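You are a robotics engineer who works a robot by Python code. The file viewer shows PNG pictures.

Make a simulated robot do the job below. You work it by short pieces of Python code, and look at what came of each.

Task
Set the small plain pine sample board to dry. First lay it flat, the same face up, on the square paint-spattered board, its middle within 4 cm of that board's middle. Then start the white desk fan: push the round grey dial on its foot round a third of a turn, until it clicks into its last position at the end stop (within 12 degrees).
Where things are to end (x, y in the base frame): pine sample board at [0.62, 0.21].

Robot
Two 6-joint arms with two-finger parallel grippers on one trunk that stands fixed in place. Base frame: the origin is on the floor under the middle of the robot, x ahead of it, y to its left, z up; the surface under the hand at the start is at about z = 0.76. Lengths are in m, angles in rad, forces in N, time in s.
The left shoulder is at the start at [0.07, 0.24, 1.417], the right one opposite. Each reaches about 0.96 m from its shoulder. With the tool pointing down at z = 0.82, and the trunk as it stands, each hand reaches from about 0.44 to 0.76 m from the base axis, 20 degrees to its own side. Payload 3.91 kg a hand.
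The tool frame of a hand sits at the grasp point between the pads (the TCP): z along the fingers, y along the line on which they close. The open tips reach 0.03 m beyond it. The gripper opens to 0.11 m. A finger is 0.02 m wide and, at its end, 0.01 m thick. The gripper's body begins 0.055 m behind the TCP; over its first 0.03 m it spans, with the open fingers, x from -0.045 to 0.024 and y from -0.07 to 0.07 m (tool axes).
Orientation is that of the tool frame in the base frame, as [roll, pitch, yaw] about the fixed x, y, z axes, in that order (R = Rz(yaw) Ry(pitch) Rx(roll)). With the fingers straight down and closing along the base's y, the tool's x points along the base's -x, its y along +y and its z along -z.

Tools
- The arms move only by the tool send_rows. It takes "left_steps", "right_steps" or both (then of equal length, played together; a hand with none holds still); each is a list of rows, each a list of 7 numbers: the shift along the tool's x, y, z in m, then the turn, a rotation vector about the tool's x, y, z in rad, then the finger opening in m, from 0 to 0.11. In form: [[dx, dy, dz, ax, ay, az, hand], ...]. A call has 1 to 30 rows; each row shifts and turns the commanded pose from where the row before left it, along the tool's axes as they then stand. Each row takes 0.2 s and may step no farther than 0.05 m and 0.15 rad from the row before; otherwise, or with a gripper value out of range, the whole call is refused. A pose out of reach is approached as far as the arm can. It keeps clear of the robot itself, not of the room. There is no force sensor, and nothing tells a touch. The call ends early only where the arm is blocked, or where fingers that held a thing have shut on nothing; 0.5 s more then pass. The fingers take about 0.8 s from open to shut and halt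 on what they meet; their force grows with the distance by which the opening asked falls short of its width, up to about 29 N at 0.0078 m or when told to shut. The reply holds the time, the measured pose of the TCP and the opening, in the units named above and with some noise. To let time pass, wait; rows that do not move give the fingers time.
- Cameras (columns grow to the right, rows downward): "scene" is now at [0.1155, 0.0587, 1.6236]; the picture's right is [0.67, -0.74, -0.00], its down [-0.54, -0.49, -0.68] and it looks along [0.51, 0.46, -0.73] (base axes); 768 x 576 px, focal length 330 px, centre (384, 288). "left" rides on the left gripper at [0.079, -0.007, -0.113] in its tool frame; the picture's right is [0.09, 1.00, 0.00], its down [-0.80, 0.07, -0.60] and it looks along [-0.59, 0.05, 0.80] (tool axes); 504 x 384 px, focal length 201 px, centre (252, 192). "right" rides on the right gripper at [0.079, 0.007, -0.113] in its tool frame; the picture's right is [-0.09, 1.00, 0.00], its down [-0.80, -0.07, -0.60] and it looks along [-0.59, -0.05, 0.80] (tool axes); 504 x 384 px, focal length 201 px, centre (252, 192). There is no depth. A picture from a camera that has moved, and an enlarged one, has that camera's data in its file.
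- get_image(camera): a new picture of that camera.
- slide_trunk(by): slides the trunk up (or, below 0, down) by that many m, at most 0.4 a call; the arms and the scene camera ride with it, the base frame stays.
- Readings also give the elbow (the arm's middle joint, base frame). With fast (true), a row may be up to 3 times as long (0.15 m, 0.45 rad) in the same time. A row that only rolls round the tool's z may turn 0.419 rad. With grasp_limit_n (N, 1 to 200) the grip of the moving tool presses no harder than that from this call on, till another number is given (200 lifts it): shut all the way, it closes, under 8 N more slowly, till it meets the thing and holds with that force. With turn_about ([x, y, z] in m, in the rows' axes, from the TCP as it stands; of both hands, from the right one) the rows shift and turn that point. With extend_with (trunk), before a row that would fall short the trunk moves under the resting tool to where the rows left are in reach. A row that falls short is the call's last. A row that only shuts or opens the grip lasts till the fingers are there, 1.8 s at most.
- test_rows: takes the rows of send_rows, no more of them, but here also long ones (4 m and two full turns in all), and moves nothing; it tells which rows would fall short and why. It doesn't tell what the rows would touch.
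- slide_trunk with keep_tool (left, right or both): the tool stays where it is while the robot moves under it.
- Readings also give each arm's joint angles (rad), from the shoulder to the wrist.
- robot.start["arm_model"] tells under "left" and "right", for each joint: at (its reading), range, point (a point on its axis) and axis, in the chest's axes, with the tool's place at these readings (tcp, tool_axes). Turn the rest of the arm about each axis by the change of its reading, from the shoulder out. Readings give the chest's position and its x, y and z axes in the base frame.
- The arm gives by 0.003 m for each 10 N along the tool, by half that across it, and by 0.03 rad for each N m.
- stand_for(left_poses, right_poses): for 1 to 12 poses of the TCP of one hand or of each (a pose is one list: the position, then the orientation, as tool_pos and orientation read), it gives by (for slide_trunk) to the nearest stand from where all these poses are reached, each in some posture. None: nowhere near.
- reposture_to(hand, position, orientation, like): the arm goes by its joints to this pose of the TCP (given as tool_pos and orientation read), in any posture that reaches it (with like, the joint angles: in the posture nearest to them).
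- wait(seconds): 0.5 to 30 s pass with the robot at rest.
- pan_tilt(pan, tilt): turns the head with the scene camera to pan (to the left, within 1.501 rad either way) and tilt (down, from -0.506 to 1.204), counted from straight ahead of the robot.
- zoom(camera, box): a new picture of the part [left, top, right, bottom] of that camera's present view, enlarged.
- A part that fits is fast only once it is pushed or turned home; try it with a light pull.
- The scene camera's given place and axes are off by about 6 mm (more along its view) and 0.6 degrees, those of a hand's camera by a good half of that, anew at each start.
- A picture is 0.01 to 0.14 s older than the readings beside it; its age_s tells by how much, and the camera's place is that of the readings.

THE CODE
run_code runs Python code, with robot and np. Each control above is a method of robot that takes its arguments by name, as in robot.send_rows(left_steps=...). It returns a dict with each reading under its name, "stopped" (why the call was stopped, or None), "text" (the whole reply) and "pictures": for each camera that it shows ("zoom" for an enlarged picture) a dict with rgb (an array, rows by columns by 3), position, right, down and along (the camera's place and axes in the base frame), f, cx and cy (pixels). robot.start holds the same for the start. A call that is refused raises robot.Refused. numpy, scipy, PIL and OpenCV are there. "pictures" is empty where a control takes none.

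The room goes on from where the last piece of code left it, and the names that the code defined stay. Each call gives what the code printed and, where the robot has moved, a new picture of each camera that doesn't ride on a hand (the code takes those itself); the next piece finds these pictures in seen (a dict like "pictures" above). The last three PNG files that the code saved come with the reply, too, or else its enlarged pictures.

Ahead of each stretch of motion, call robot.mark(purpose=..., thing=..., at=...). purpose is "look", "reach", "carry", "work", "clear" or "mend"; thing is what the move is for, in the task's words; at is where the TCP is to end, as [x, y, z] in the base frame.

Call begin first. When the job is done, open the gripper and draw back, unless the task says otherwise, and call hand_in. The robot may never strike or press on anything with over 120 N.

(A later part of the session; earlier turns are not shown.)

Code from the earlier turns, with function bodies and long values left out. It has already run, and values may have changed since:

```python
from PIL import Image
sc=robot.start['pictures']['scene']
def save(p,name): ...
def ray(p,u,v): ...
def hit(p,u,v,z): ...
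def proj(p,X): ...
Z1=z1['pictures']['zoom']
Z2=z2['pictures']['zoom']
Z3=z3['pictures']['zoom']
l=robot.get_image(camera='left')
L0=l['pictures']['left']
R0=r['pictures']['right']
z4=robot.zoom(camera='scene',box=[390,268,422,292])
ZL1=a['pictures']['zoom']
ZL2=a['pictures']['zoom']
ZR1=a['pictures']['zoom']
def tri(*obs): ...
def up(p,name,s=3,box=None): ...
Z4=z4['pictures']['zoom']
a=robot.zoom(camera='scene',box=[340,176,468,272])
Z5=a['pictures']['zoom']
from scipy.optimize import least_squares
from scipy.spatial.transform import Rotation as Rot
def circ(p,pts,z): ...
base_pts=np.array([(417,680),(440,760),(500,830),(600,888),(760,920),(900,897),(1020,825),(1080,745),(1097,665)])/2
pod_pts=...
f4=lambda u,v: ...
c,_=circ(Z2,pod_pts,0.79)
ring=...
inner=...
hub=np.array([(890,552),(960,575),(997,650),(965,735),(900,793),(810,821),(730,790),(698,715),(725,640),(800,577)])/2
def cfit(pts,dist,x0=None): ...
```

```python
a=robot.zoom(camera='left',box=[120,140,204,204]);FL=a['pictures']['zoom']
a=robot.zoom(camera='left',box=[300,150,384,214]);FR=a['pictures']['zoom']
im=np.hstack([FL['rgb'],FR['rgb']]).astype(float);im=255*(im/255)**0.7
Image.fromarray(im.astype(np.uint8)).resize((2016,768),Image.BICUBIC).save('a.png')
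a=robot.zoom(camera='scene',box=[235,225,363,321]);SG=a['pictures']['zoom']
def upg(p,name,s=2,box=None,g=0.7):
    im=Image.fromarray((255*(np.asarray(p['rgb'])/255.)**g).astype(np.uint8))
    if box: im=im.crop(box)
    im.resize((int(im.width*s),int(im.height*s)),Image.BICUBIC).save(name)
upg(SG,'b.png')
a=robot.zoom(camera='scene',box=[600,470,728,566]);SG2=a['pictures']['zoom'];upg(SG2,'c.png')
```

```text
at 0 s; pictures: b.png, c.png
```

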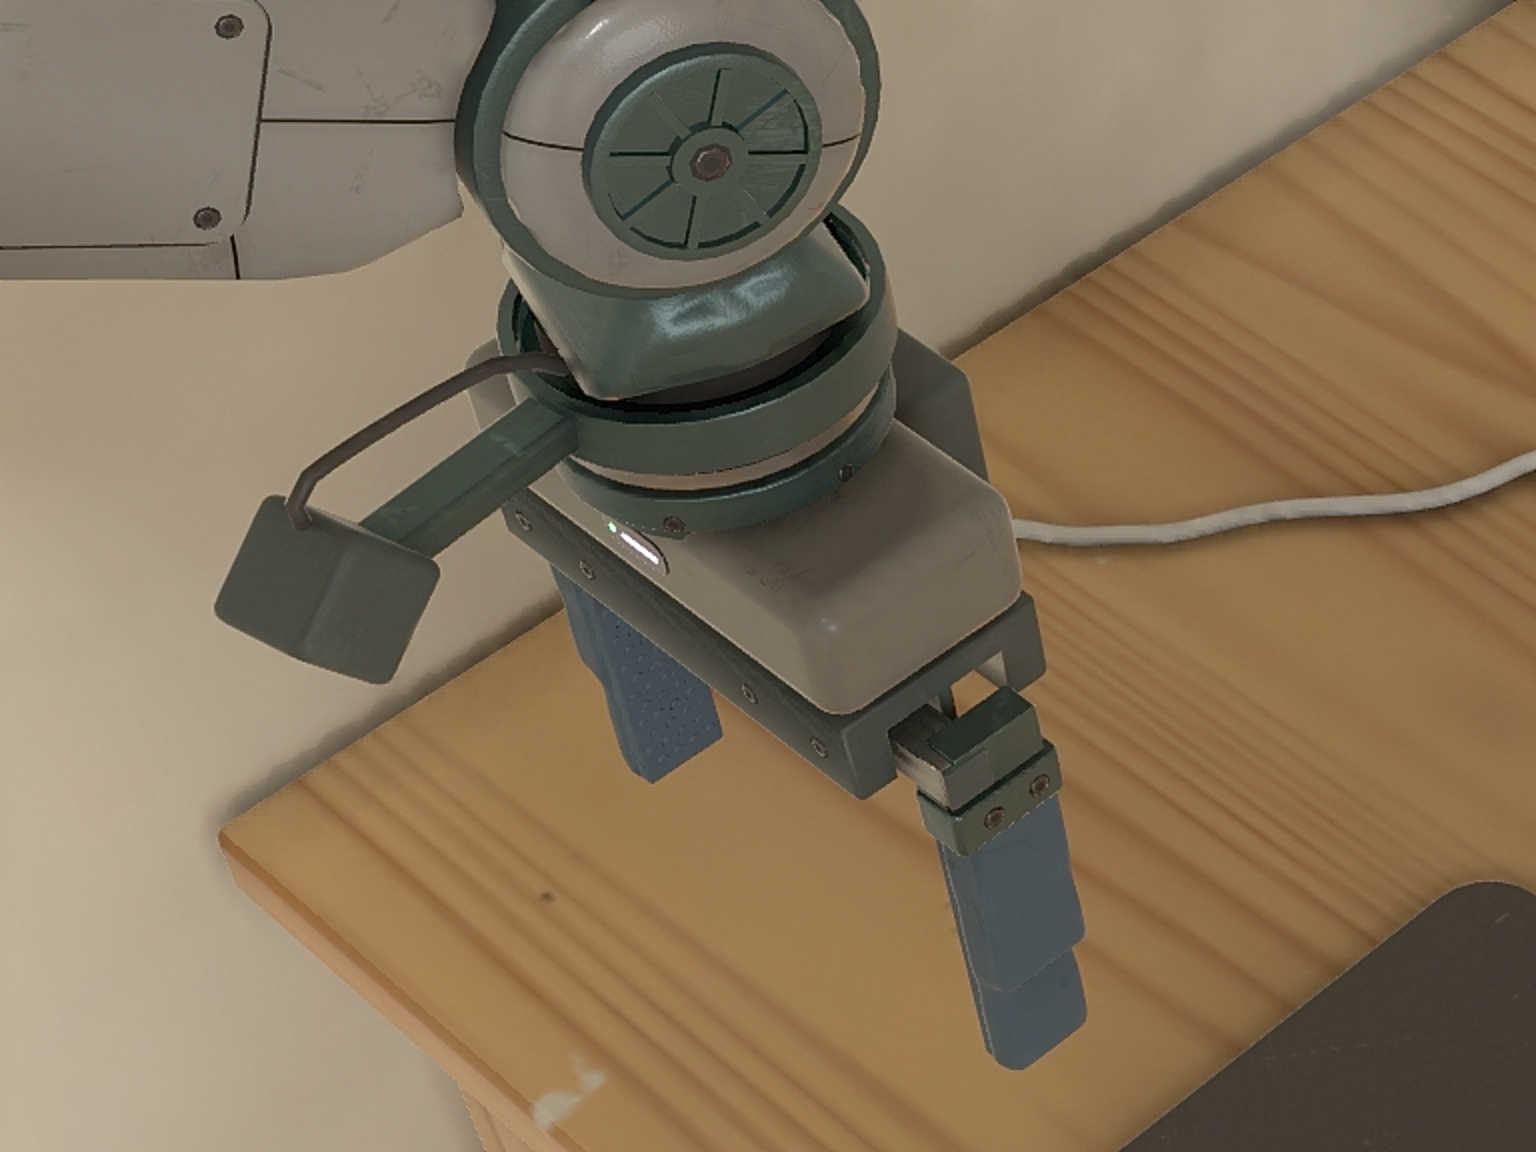

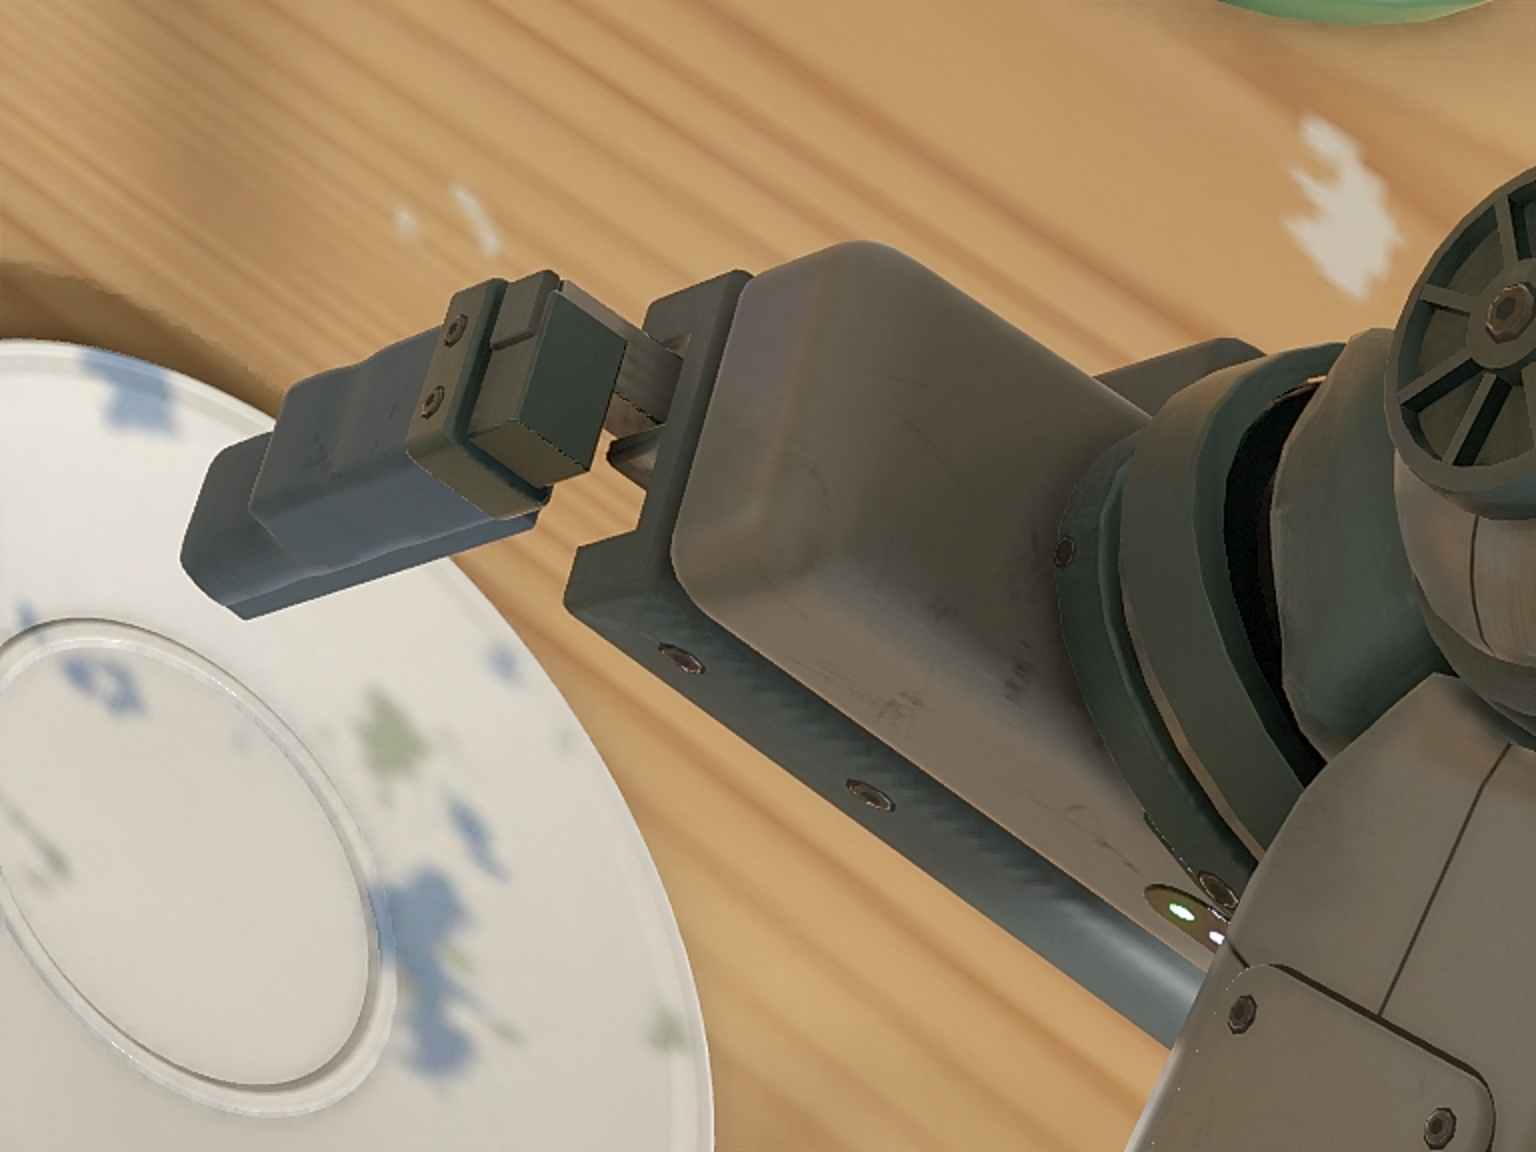

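```python
def pose(rd,h='left'):
    return np.array(rd[h+'_tool_pos']),Rot.from_euler('xyz',rd[h+'_orientation']).as_matrix()
p0,Rm0=pose(robot.start);pr,Rr=pose(robot.start,'right')
print(robot.start['left_orientation'],l.keys())
for sy,P,off in ((-1,FL,0),(1,FR,1008)):
    for sx in (1,-1):
        X=p0+Rm0@np.array([0.01*sx,0.055*sy,0.03]);print(sx,sy,proj(P,X)*2+[off,0],proj(SG,X)*2)
print(proj(SG2,pr+Rr@np.array([0.01,0.055,0.03]))*2)
im=np.hstack([FL['rgb'],FR['rgb']]).astype(float);im=255*(im/255)**0.7
Image.fromarray(im.astype(np.uint8)).resize((1512,576),Image.BICUBIC).save('f.png')
```

```text
[-3.139, -0.001, 3.141] dict_keys(['stopped', 'text', 'taken', 'pictures'])
1 -1 [776.9203 126.1263] [ 974.4563 1013.3258]
-1 -1 [809.2044 397.2665] [1049.9948  957.2488]
1 1 [1325.9612  143.1841] [642.5194 749.6443]
-1 1 [1238.8506  395.7621] [717.5499 699.9872]
[262.2191 608.2508]
at 0 s; pictures: f.png
```

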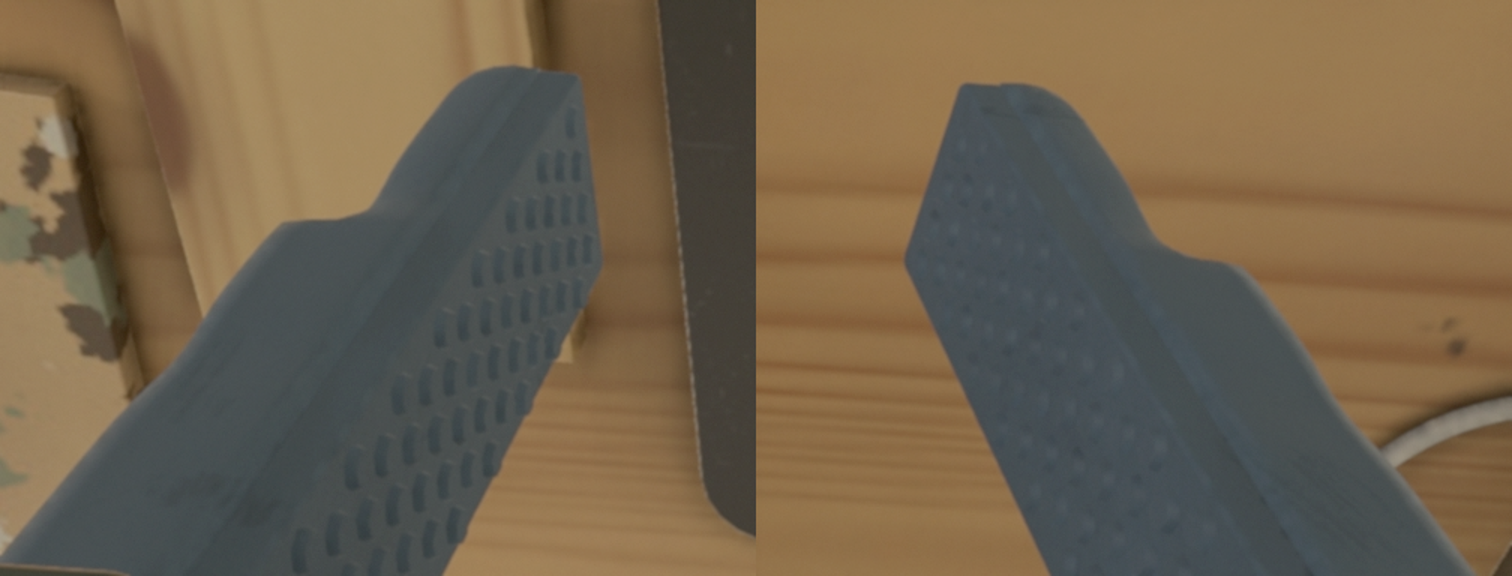

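```python
from scipy.spatial.transform import Slerp
from scipy.interpolate import CubicSpline
def Rtool(az,pitch,roll=0):
    # fingers point to azimuth az, pitch below the horizontal (deg); camera below/behind
    a,p=np.radians(az),np.radians(pitch)
    z=np.array([np.cos(a)*np.cos(p),np.sin(a)*np.cos(p),-np.sin(p)]);y=np.array([-np.sin(a),np.cos(a),0]);x=np.cross(y,z)
    return np.column_stack([x,y,z])@Rot.from_euler('z',roll,degrees=True).as_matrix()
def torows(p,R,poses):
    rows=[]
    for q,Q,g in poses:
        rows.append([*map(float,R.T@(q-p)),*map(float,Rot.from_matrix(R.T@Q).as_rotvec()),float(np.clip(g,0,0.11))]);p,R=q,Q
    return rows
def ease(n):
    t=np.arange(1,n+1)/n;return t*t*(3-2*t)
def bez(ctrl,s):
    c=[np.array(x,float) for x in ctrl]
    while len(c)>1:c=[a+(b-a)*s for a,b in zip(c,c[1:])]
    return c[0]
def path(ctrl,Ra,Rb,ga,gb,n):
    sl=Slerp([0,1],Rot.from_matrix([Ra,Rb]))
    return [(bez(ctrl,s),sl(min(s,1)).as_matrix(),ga+(gb-ga)*s) for s in ease(n)]
last=robot.start
def go(poses,frm=None,**kw):
    global last,cmd
    p,R=frm if frm is not None else pose(last)
    last=robot.send_rows(left_steps=torows(p,R,poses),**kw);cmd=poses[-1][:2]
    print(last['text']);print('stopped',last['stopped'],'err',pose(last)[0]-poses[-1][0],Rot.from_matrix(pose(last)[1]@poses[-1][1].T).as_rotvec())
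    return last
Rd=Rtool(0.3,90)
H=np.array([0.498,0.389,0.845])
ps=path([p0,H+[0,0,0.08],H],Rm0,Rd,0.11,0.11,12)
t=robot.test_rows(left_steps=torows(p0,Rm0,ps+[(H-[0,0,0.06],Rd,0.11),(np.array([0.62,0.21,0.8]),Rd,0.11)]));print(t['text'])
```

```text
every row is in reach
at 0 s; pictures: scene
```

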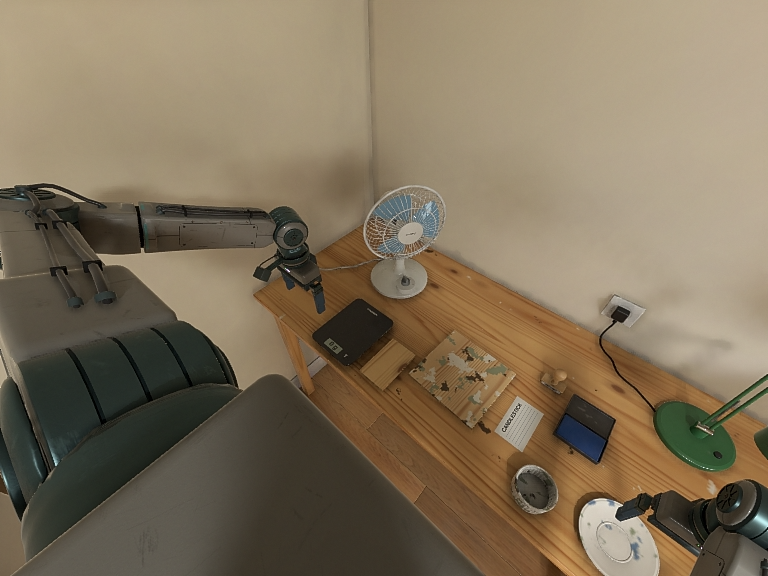

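```python
robot.mark(purpose='reach',thing='pine sample board',at=[0.498,0.389,0.788])
go(ps)
rd1=last
L1=robot.get_image(camera='left')['pictures']['left'];upg(L1,'l1.png',3,g=0.85)
```

```text
t: 3.6
left_tool_pos: [0.4973, 0.3876, 0.845]
left_orientation: [3.14, -0.001, -3.14]
left_finger_gap: 0.11
left_joint angles: [0.115, 0.332, 0.0, 1.513, 0.328, -1.63, -0.019]
left_elbow: [0.1345, 0.3719, 1.0328]
right_tool_pos: [0.4752, -0.239, 0.9579]
right_orientation: [-3.14, 0.002, 3.141]
right_finger_gap: 0.1101
right_joint angles: [0.119, -0.002, 0.0, 1.897, -0.003, -2.012, -0.002]
right_elbow: [0.1386, -0.2373, 1.01]
left joints allow a turn about the tool's z of: [2.967, -2.967]
trunk travel left (down, up): [-0.912, 0.028]
chest position: [0.0033, -0.0002, 1.4168]
chest axes: [[1.0, 0.0, -0.0022], [0.0, 1.0, -0.0006], [0.0022, 0.0006, 1.0]]
head pan, tilt: [0.731, 0.813]
stopped None err [-0.0007 -0.0014  0.    ] [ 0.0016  0.001  -0.0036]
at 4 s; pictures: scene, l1.png
```

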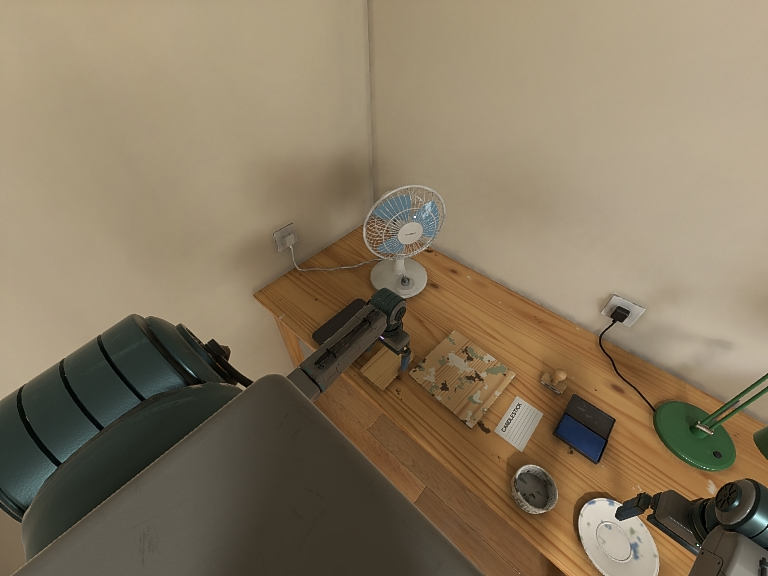

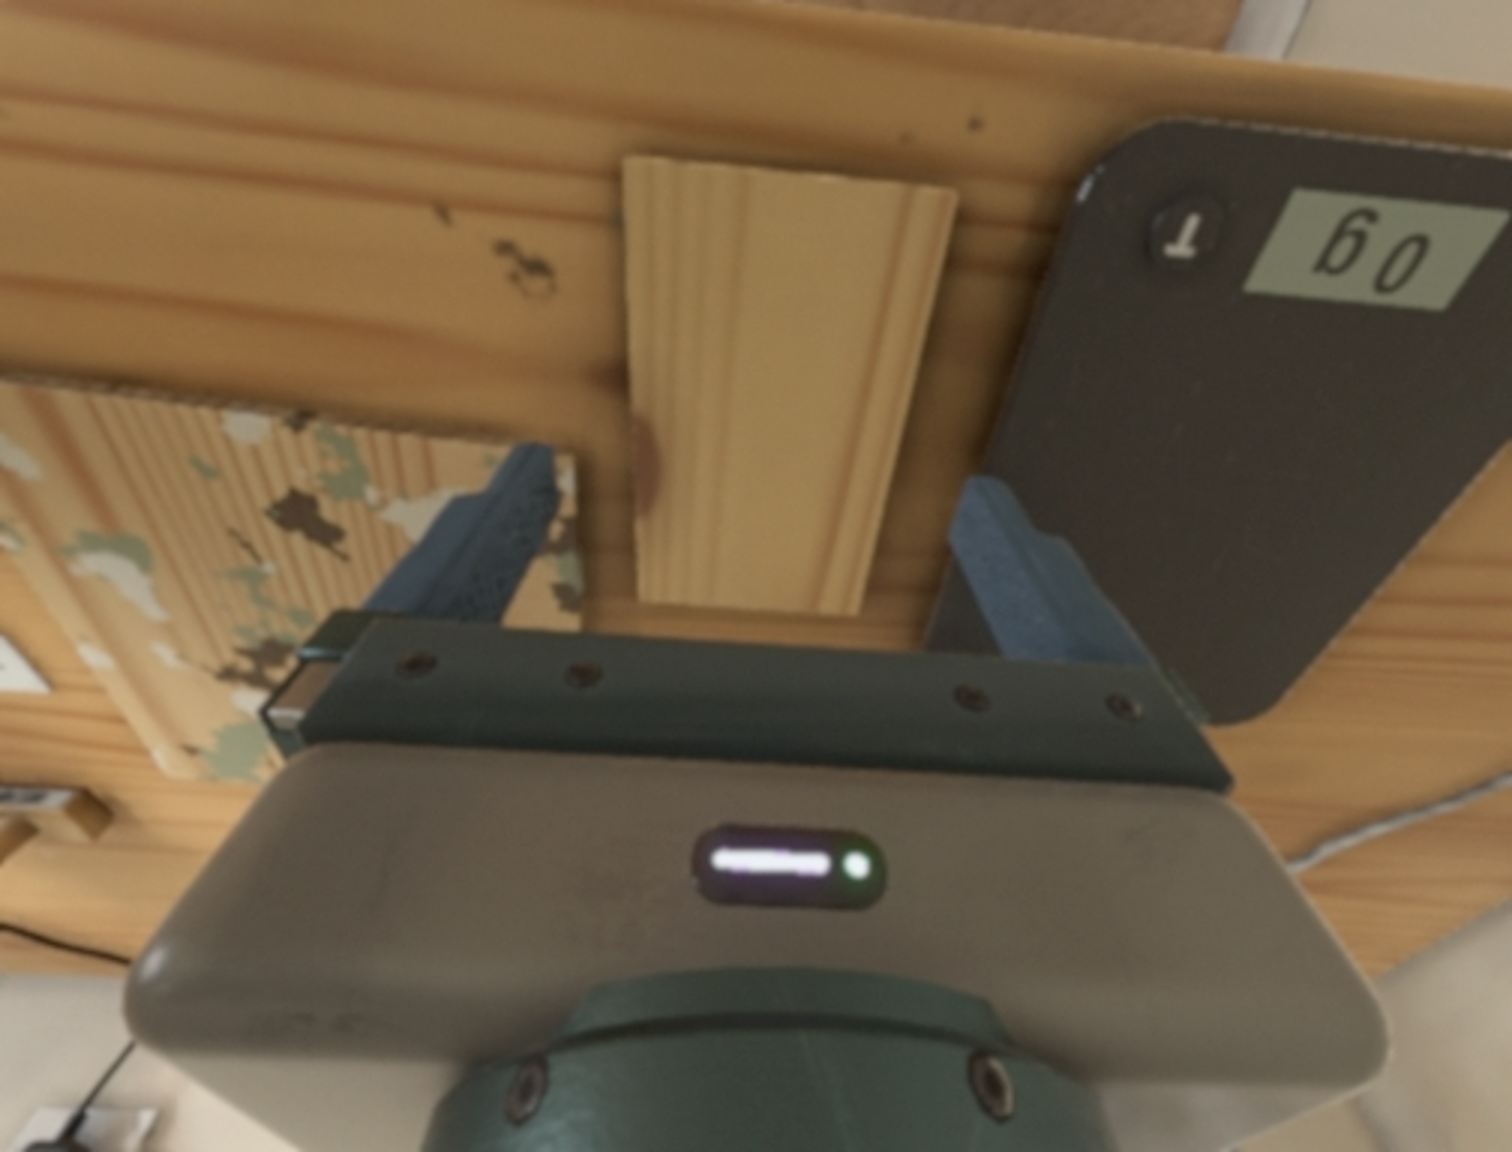

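```python
def corr(p,x):
    B=np.column_stack([p['right'],p['down'],p['along']]);B2=B@Rot.from_rotvec(x[3:6]).as_matrix()
    q=dict(p);q['position']=np.array(p['position'])+B@x[:3];q['right'],q['down'],q['along']=B2.T;return q
OB={ # name: list of (cam, pic, u, v)
'pNR':[('s',Z1,373,539),('l',ZL1,80,74),('l',L1,623/3,156/3)],
'pNL':[('s',Z1,237,424),('l',ZL1,293,91),('l',L1,957/3,188/3)],
'pFL':[('s',Z1,438,231),('l',FL,574/1.5,363/1.5),('l',L1,860/3,615/3)],
'pFR':[('s',Z1,573,329),('l',L1,639/3,600/3)],
'sp1':[('s',Z1,210,452),('l',ZL1,302,49),('l',L1,976/3,124/3)],
'sp2':[('s',Z1,243,467),('l',ZL1,262,57),('l',L1,907/3,138/3)],
'd1':[('s',Z1,137,294),('l',ZL1,486,152),('l',L1,1244/3,291/3)],
'd2':[('s',Z1,103,324),('l',ZL1,486,95),('l',L1,1297/3,187/3)],
'bNL':[('s',Z1,531,441),('l',ZL2,396,114),('l',L1,574/3,456/3)],
'bNR':[('s',Z3,441,543),('l',ZL2,34,69)],
'bFR':[('s',Z3,654,283),('l',ZL2,180,322),('l',L1,166/3,777/3)],
'card1':[('s',Z3,659,389),('l',ZL2,107,261),('r',ZR1,269,267),('l',L1,52/3,692/3)],
'card2':[('s',Z3,549,558),('r',ZR1,356,89)],
}
T0=lambda x,y,z:p0+Rm0@np.array([x,y,z])
KN=[('l',FL,579/1.5,75/1.5,T0(.01,-.055,.03)),('l',FL,602/1.5,265/1.5,T0(-.01,-.055,.03)),
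('l',FR,962/1.5-504,84/1.5,T0(.01,.055,.03)),('l',FR,904/1.5-504,262/1.5,T0(-.01,.055,.03)),
('s',SG,653/2,784/2,T0(.01,.055,.03)),('s',SG,723/2,737/2,T0(-.01,.055,.03)),
('s',SG2,246/2,620/2,pr+Rr@np.array([0.01,0.055,0.03]))]
def bundle(OB,KN,verbose=True):
    names=list(OB);X0=np.array([tri(*[o[1:] for o in OB[n]])[0] for n in names]);ix={'s':0,'l':6,'r':12}
    sg=np.r_[[.005,.005,.008],[.008]*3,([.003,.003,.004]+[.005]*3)*2]
    def res(x):
        r=list(x[:18]/sg);X=x[18:].reshape(-1,3)
        for n,P in zip(names,X):
            for c,p,u,v in OB[n]:
                q=corr(p,x[ix[c]:ix[c]+6]);r+=list((proj(q,P)-[u,v])/p['f']/(0.0007 if c=='s' else 0.002))
        for c,p,u,v,P in KN:
            q=corr(p,x[ix[c]:ix[c]+6]);r+=list((proj(q,P)-[u,v])/p['f']/(0.0015 if c=='s' else 0.004))
        return np.array(r)
    s=least_squares(res,np.r_[np.zeros(18),X0.ravel()]);sd=np.sqrt(np.diag(np.linalg.inv(s.jac.T@s.jac)))
    if verbose:
        print(s.x[:18].reshape(3,6),'cost',s.cost,len(s.fun),np.abs(s.fun).max())
        for i,n in enumerate(names):print(n,s.x[18+3*i:21+3*i],sd[18+3*i:21+3*i])
    return s.x[:18].reshape(3,6),dict(zip(names,s.x[18:].reshape(-1,3)))
CAL,PT=bundle(OB,KN)
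print(np.mean([PT[k] for k in ('pNR','pNL','pFL','pFR')],0))
for u,v in ((1040,280),(990,440),(935,620)):print(hit(corr(L1,CAL[1]),u/3,v/3,PT['d1'][2]))
```

```text
[[ 0.0008  0.0001 -0.0071  0.0086 -0.0013  0.0009]
 [ 0.0016  0.002  -0.0038 -0.0057 -0.0019  0.0019]
 [-0.0037  0.0008  0.0054 -0.0008 -0.0067  0.0008]] cost 18.443169086658827 106 1.3511315983320311
pNR [0.4272 0.3462 0.7701] [0.0006 0.0005 0.0014]
pNL [0.4268 0.4358 0.7694] [0.0006 0.0005 0.0014]
pFL [0.576  0.4366 0.7729] [0.0012 0.0006 0.0016]
pFR [0.5763 0.3463 0.7726] [0.0013 0.0005 0.0018]
sp1 [0.4122 0.4394 0.7591] [0.0006 0.0006 0.0014]
sp2 [0.4169 0.4216 0.7594] [0.0006 0.0005 0.0014]
d1 [0.443  0.5208 0.7786] [0.0006 0.0007 0.0012]
d2 [0.4184 0.5205 0.7786] [0.0006 0.0007 0.0011]
bNL [0.5158 0.3244 0.7684] [0.0008 0.0005 0.0015]
bNR [0.504  0.1053 0.7673] [0.0009 0.0007 0.0015]
bFR [0.7217 0.0917 0.77  ] [0.0013 0.0008 0.0014]
card1 [0.6664 0.0588 0.7623] [0.0011 0.0008 0.0013]
card2 [0.5391 0.0584 0.7606] [0.0012 0.0007 0.0021]
[0.5016 0.3912 0.7712]
[0.4453 0.4624 0.7786]
[0.4933 0.4637 0.7786]
[0.5713 0.4664 0.7786]
at 4 s; pictures: none, as the robot has not moved
```

```python
G=np.array([0.5012,0.3912,0.793])
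robot.mark(purpose='reach',thing='pine sample board',at=list(map(float,G)))
p,R=pose(last)
ps=path([p,G+[0,0,0.025],G],R,Rd,0.11,0.104,6)
go(ps+[(G,Rd,0.104),(G,Rd,0.078)])
rd2=last
L2=robot.get_image(camera='left')['pictures']['left'];upg(L2,'l2.png',3,g=0.85)
```

```text
t: 6.2
left_tool_pos: [0.5009, 0.3909, 0.793]
left_orientation: [-3.14, -0.002, -3.134]
left_finger_gap: 0.0891
left_joint angles: [0.134, 0.3, 0.0, 1.351, 0.298, -1.494, -0.059]
left_elbow: [0.1396, 0.3616, 1.0324]
right_tool_pos: [0.4752, -0.2389, 0.9578]
right_orientation: [-3.14, 0.002, 3.141]
right_finger_gap: 0.1101
right_joint angles: [0.119, -0.002, 0.0, 1.897, -0.003, -2.012, -0.002]
right_elbow: [0.1386, -0.2373, 1.01]
left joints allow a turn about the tool's z of: [2.967, -2.967]
trunk travel left (down, up): [-0.912, 0.028]
chest position: [0.0033, -0.0001, 1.4168]
chest axes: [[1.0, 0.0, -0.0022], [0.0, 1.0, -0.0006], [0.0022, 0.0006, 1.0]]
head pan, tilt: [0.731, 0.813]
stopped None err [-0.0003 -0.0003  0.    ] [-0.0016  0.002   0.0024]
at 6 s; pictures: scene, l2.png
```

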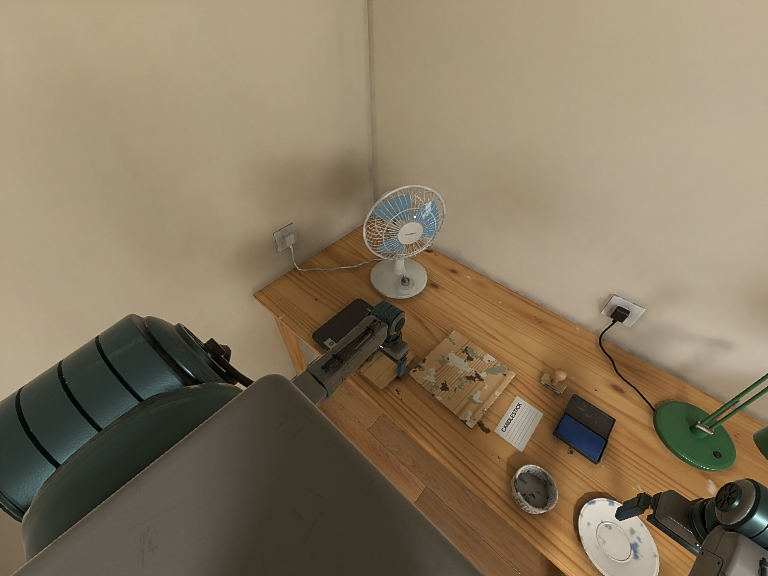

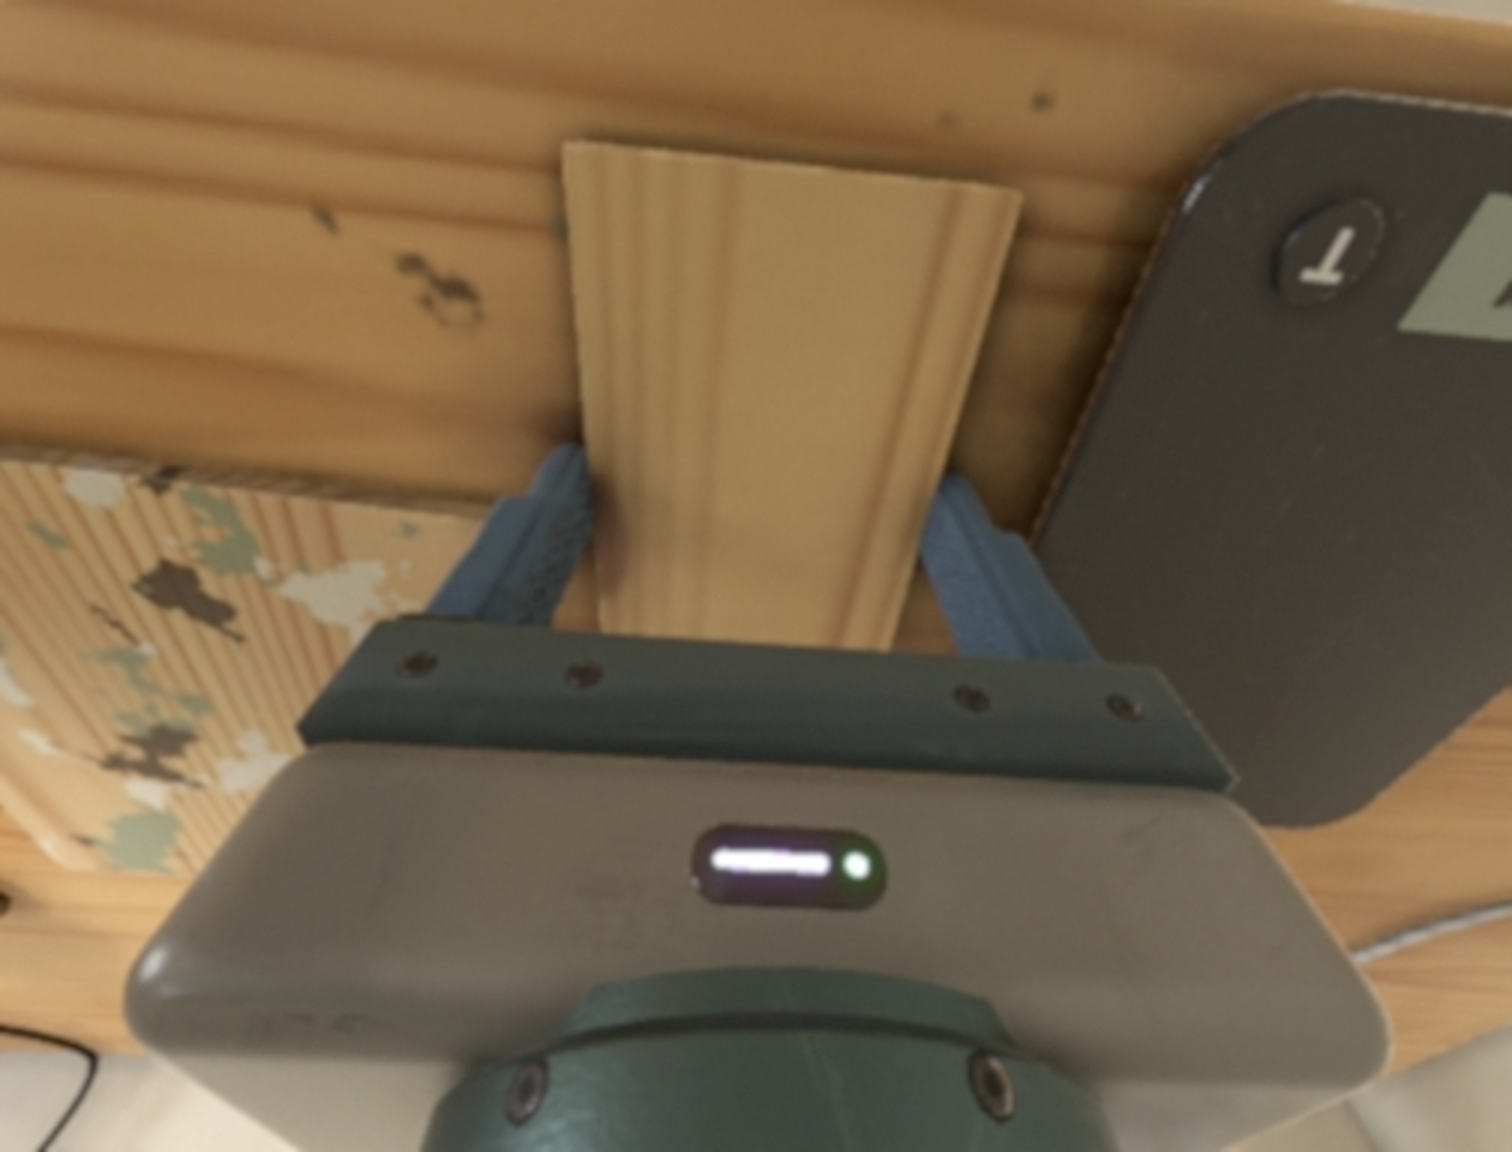

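```python
Pl=np.array([0.619,0.209,0.8025])
robot.mark(purpose='carry',thing='pine sample board',at=list(map(float,Pl)))
p,R=pose(last);Rp=Rtool(-3,90)
ps=path([p,p+[0,0,0.075],Pl+[0,0,0.07],Pl+[0,0,0.012]],R,Rp,0.078,0.078,14)
go(ps)
rd3=last
L3=robot.get_image(camera='left')['pictures']['left'];upg(L3,'l3.png',3,g=0.85)
a=robot.zoom(camera='scene',box=[400,330,528,426]);S3=a['pictures']['zoom'];upg(S3,'s3.png',2,g=0.85)
```

```text
t: 9.5
left_tool_pos: [0.619, 0.21, 0.8161]
left_orientation: [3.139, 0.0, 3.088]
left_finger_gap: 0.0891
left_joint angles: [0.429, -0.051, 0.0, 1.072, -0.049, -1.501, -0.026]
left_elbow: [0.2573, 0.2221, 1.0525]
right_tool_pos: [0.4737, -0.2408, 0.9573]
right_orientation: [-3.14, 0.002, 3.141]
right_finger_gap: 0.1101
right_joint angles: [0.119, -0.002, 0.0, 1.899, -0.003, -2.012, -0.002]
right_elbow: [0.141, -0.2389, 1.0099]
left joints allow a turn about the tool's z of: [2.967, -2.967]
trunk travel left (down, up): [-0.912, 0.028]
chest position: [0.0047, 0.0008, 1.4172]
chest axes: [[1.0, 0.0, -0.0029], [0.0, 1.0, 0.0001], [0.0029, -0.0001, 1.0]]
head pan, tilt: [0.731, 0.813]
stopped None err [0.     0.001  0.0016] [ 0.0026 -0.0001 -0.0012]
at 10 s; pictures: scene, l3.png, s3.png
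```

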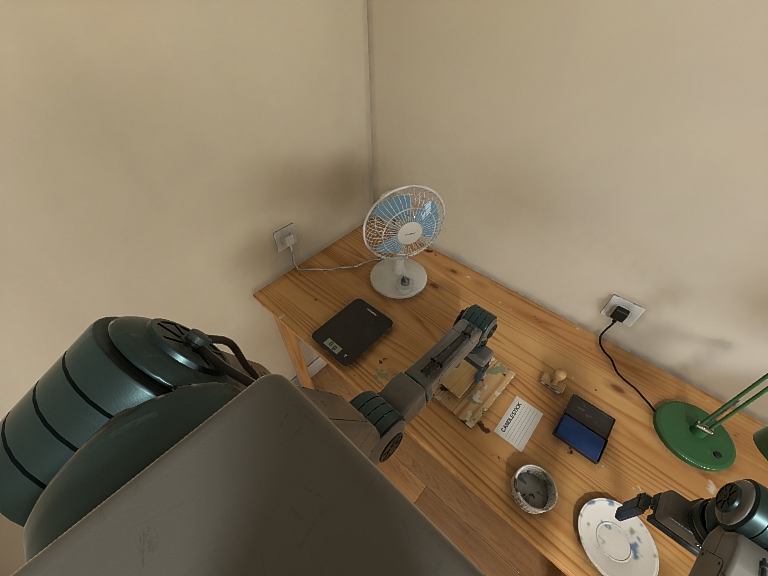

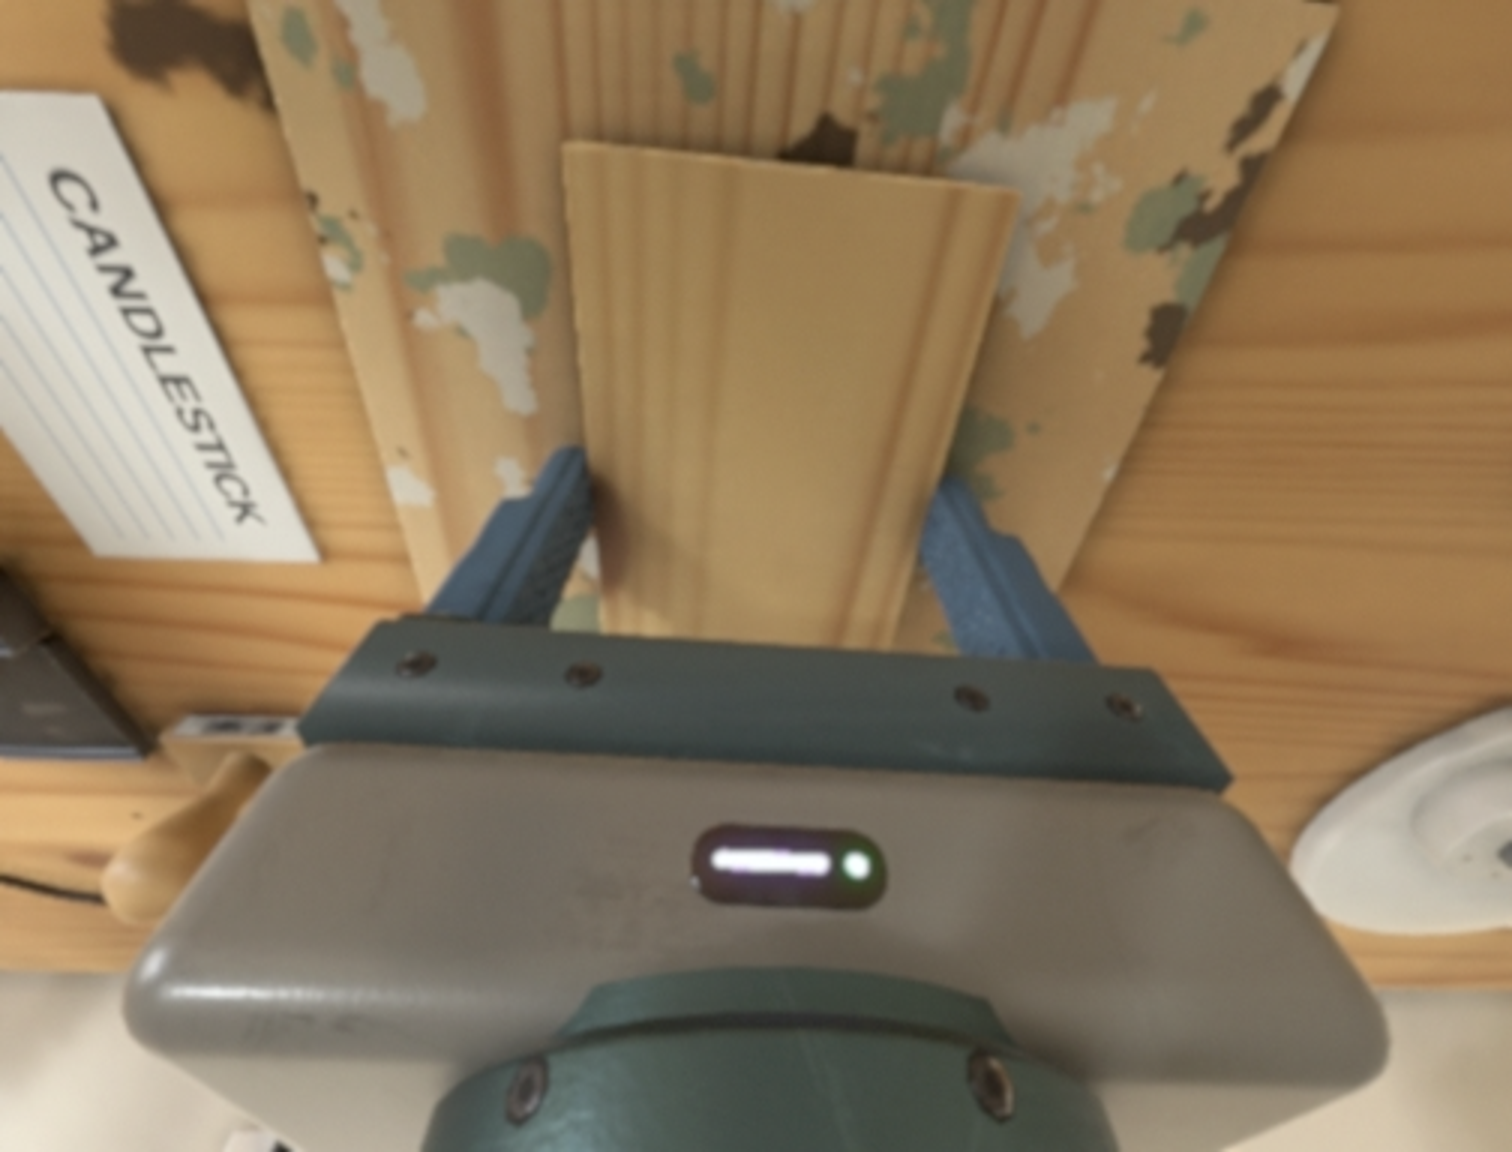

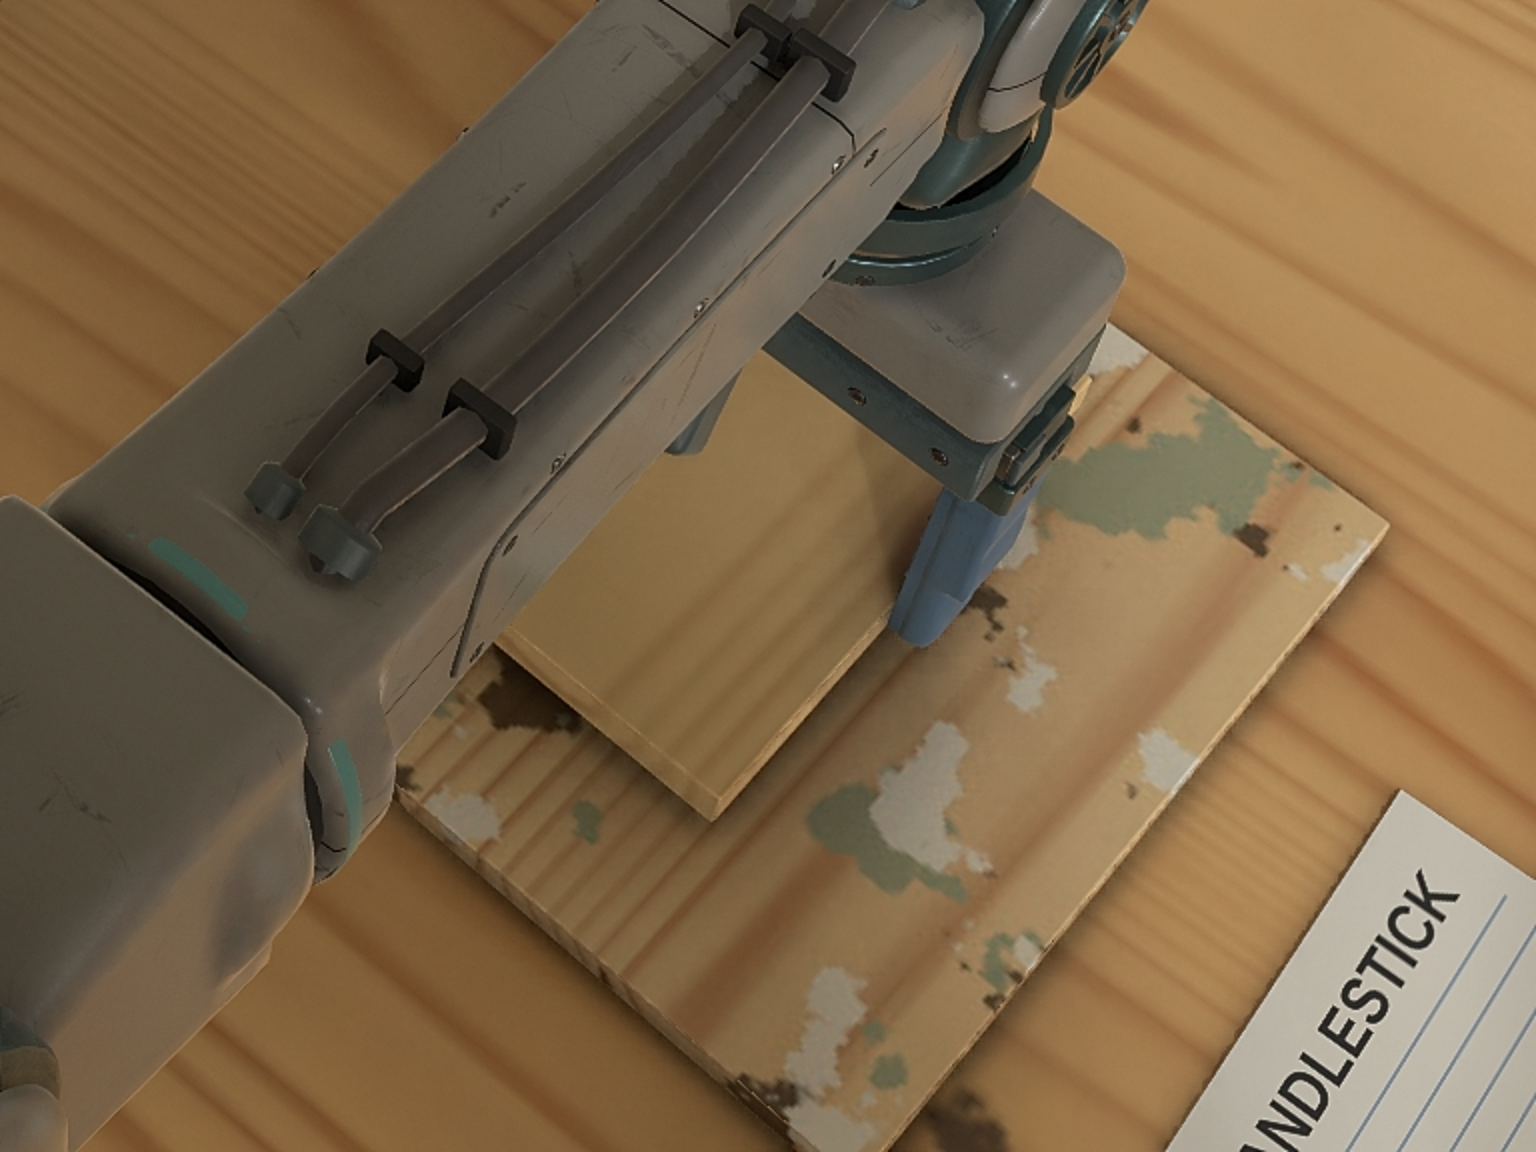

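```python
p,R=pose(last)
go(path([p,Pl],R,Rp,0.078,0.078,4))
robot.mark(purpose='clear',thing='pine sample board',at=[0.619,0.209,0.85])
p,R=pose(last)
go([(p,R,0.106)])
rd4=last
L4=robot.get_image(camera='left')['pictures']['left'];upg(L4,'l4.png',2,g=0.85)
```

```text
t: 10.8
left_tool_pos: [0.6187, 0.208, 0.8025]
left_orientation: [3.141, -0.003, 3.091]
left_finger_gap: 0.0891
left_joint angles: [0.436, -0.052, 0.0, 1.023, -0.047, -1.459, -0.024]
left_elbow: [0.2609, 0.2192, 1.0537]
right_tool_pos: [0.4736, -0.2408, 0.9575]
right_orientation: [-3.14, 0.002, 3.141]
right_finger_gap: 0.1101
right_joint angles: [0.119, -0.002, 0.0, 1.899, -0.003, -2.012, -0.002]
right_elbow: [0.141, -0.2389, 1.0099]
left joints allow a turn about the tool's z of: [2.967, -2.967]
trunk travel left (down, up): [-0.912, 0.028]
chest position: [0.0043, 0.0008, 1.4173]
chest axes: [[1.0, 0.0, -0.0026], [0.0, 1.0, 0.0001], [0.0026, -0.0001, 1.0]]
head pan, tilt: [0.731, 0.813]
stopped None err [-0.0003 -0.001   0.    ] [0.0007 0.003  0.0018]
t: 11.6
left_tool_pos: [0.6175, 0.2083, 0.8008]
left_orientation: [3.135, 0.002, 3.091]
left_finger_gap: 0.1063
left_joint angles: [0.433, -0.052, 0.0, 1.026, -0.052, -1.456, -0.023]
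left_elbow: [0.2605, 0.2175, 1.0527]
right_tool_pos: [0.4737, -0.2407, 0.9573]
right_orientation: [-3.14, 0.002, 3.141]
right_finger_gap: 0.1101
right_joint angles: [0.119, -0.002, 0.0, 1.899, -0.003, -2.012, -0.002]
right_elbow: [0.141, -0.2389, 1.0099]
left joints allow a turn about the tool's z of: [2.967, -2.967]
trunk travel left (down, up): [-0.912, 0.028]
chest position: [0.0045, 0.001, 1.4172]
chest axes: [[1.0, 0.0, -0.0028], [0.0, 1.0, -0.0001], [0.0028, 0.0001, 1.0]]
head pan, tilt: [0.731, 0.813]
stopped None err [-0.0012  0.0003 -0.0017] [ 0.0057 -0.0053 -0.    ]
at 12 s; pictures: scene, l4.png
```

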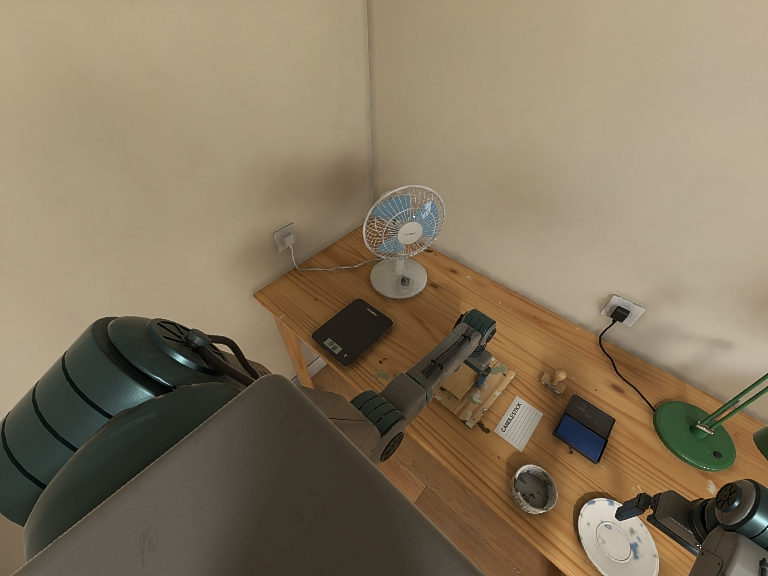

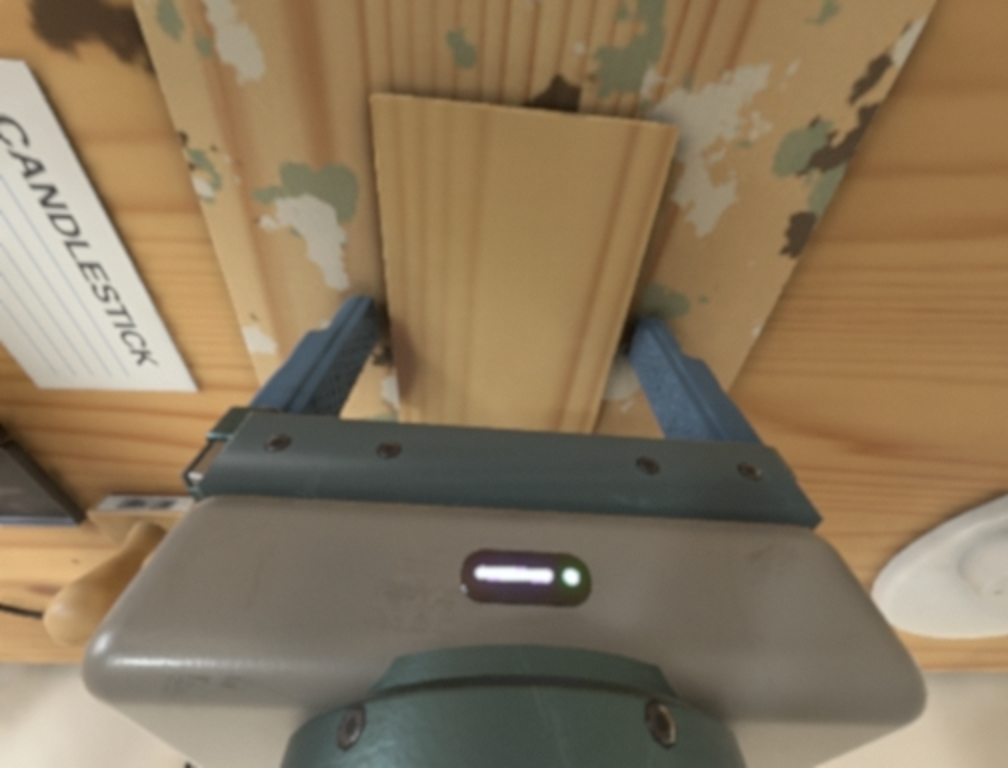

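```python
a=robot.zoom(camera='left',box=[420,250,504,314]);ZL4=a['pictures']['zoom'];upg(ZL4,'a4.png',2,g=1)
cs=lambda p:corr(p,CAL[0]);cl=lambda p:corr(p,CAL[1])
print('2',tri((cs(Z4),*f4(940,740)),(cl(L3),1468/3,858/3)))
print('base',circ(cs(Z2),base_pts,0.768))
for z in (0.795,0.80,0.805): print('pod',z,circ(cs(Z2),pod_pts,z))
Z5o=Z5;Z5=cs(Z5o)
for dist in (1.0,1.03): print(dist,cfit(ring,dist))
Z5=Z5o
```

```text
2 (array([0.7847, 0.5251, 0.7954]), [0.0013, 0.0013])
base (array([0.8009, 0.6014, 0.105 ]), np.float64(0.001793801023580413))
pod 0.795 (array([0.7726, 0.5479, 0.0351]), np.float64(0.0010029036186540718))
pod 0.8 (array([0.7687, 0.545 , 0.0349]), np.float64(0.000996889299913574))
pod 0.805 (array([0.7647, 0.542 , 0.0347]), np.float64(0.0009908749812077289))
1.0 (array([0.7592, 0.5503, 1.049 ]), np.float64(0.126379792562354), array([-120.4832,   -0.3907]), np.float64(0.0017236119564243424))
1.03 (array([0.7786, 0.5651, 1.0316]), np.float64(0.13017118635010339), array([-120.4832,   -0.3907]), np.float64(0.001775320285296339))
at 12 s; pictures: a4.png
```

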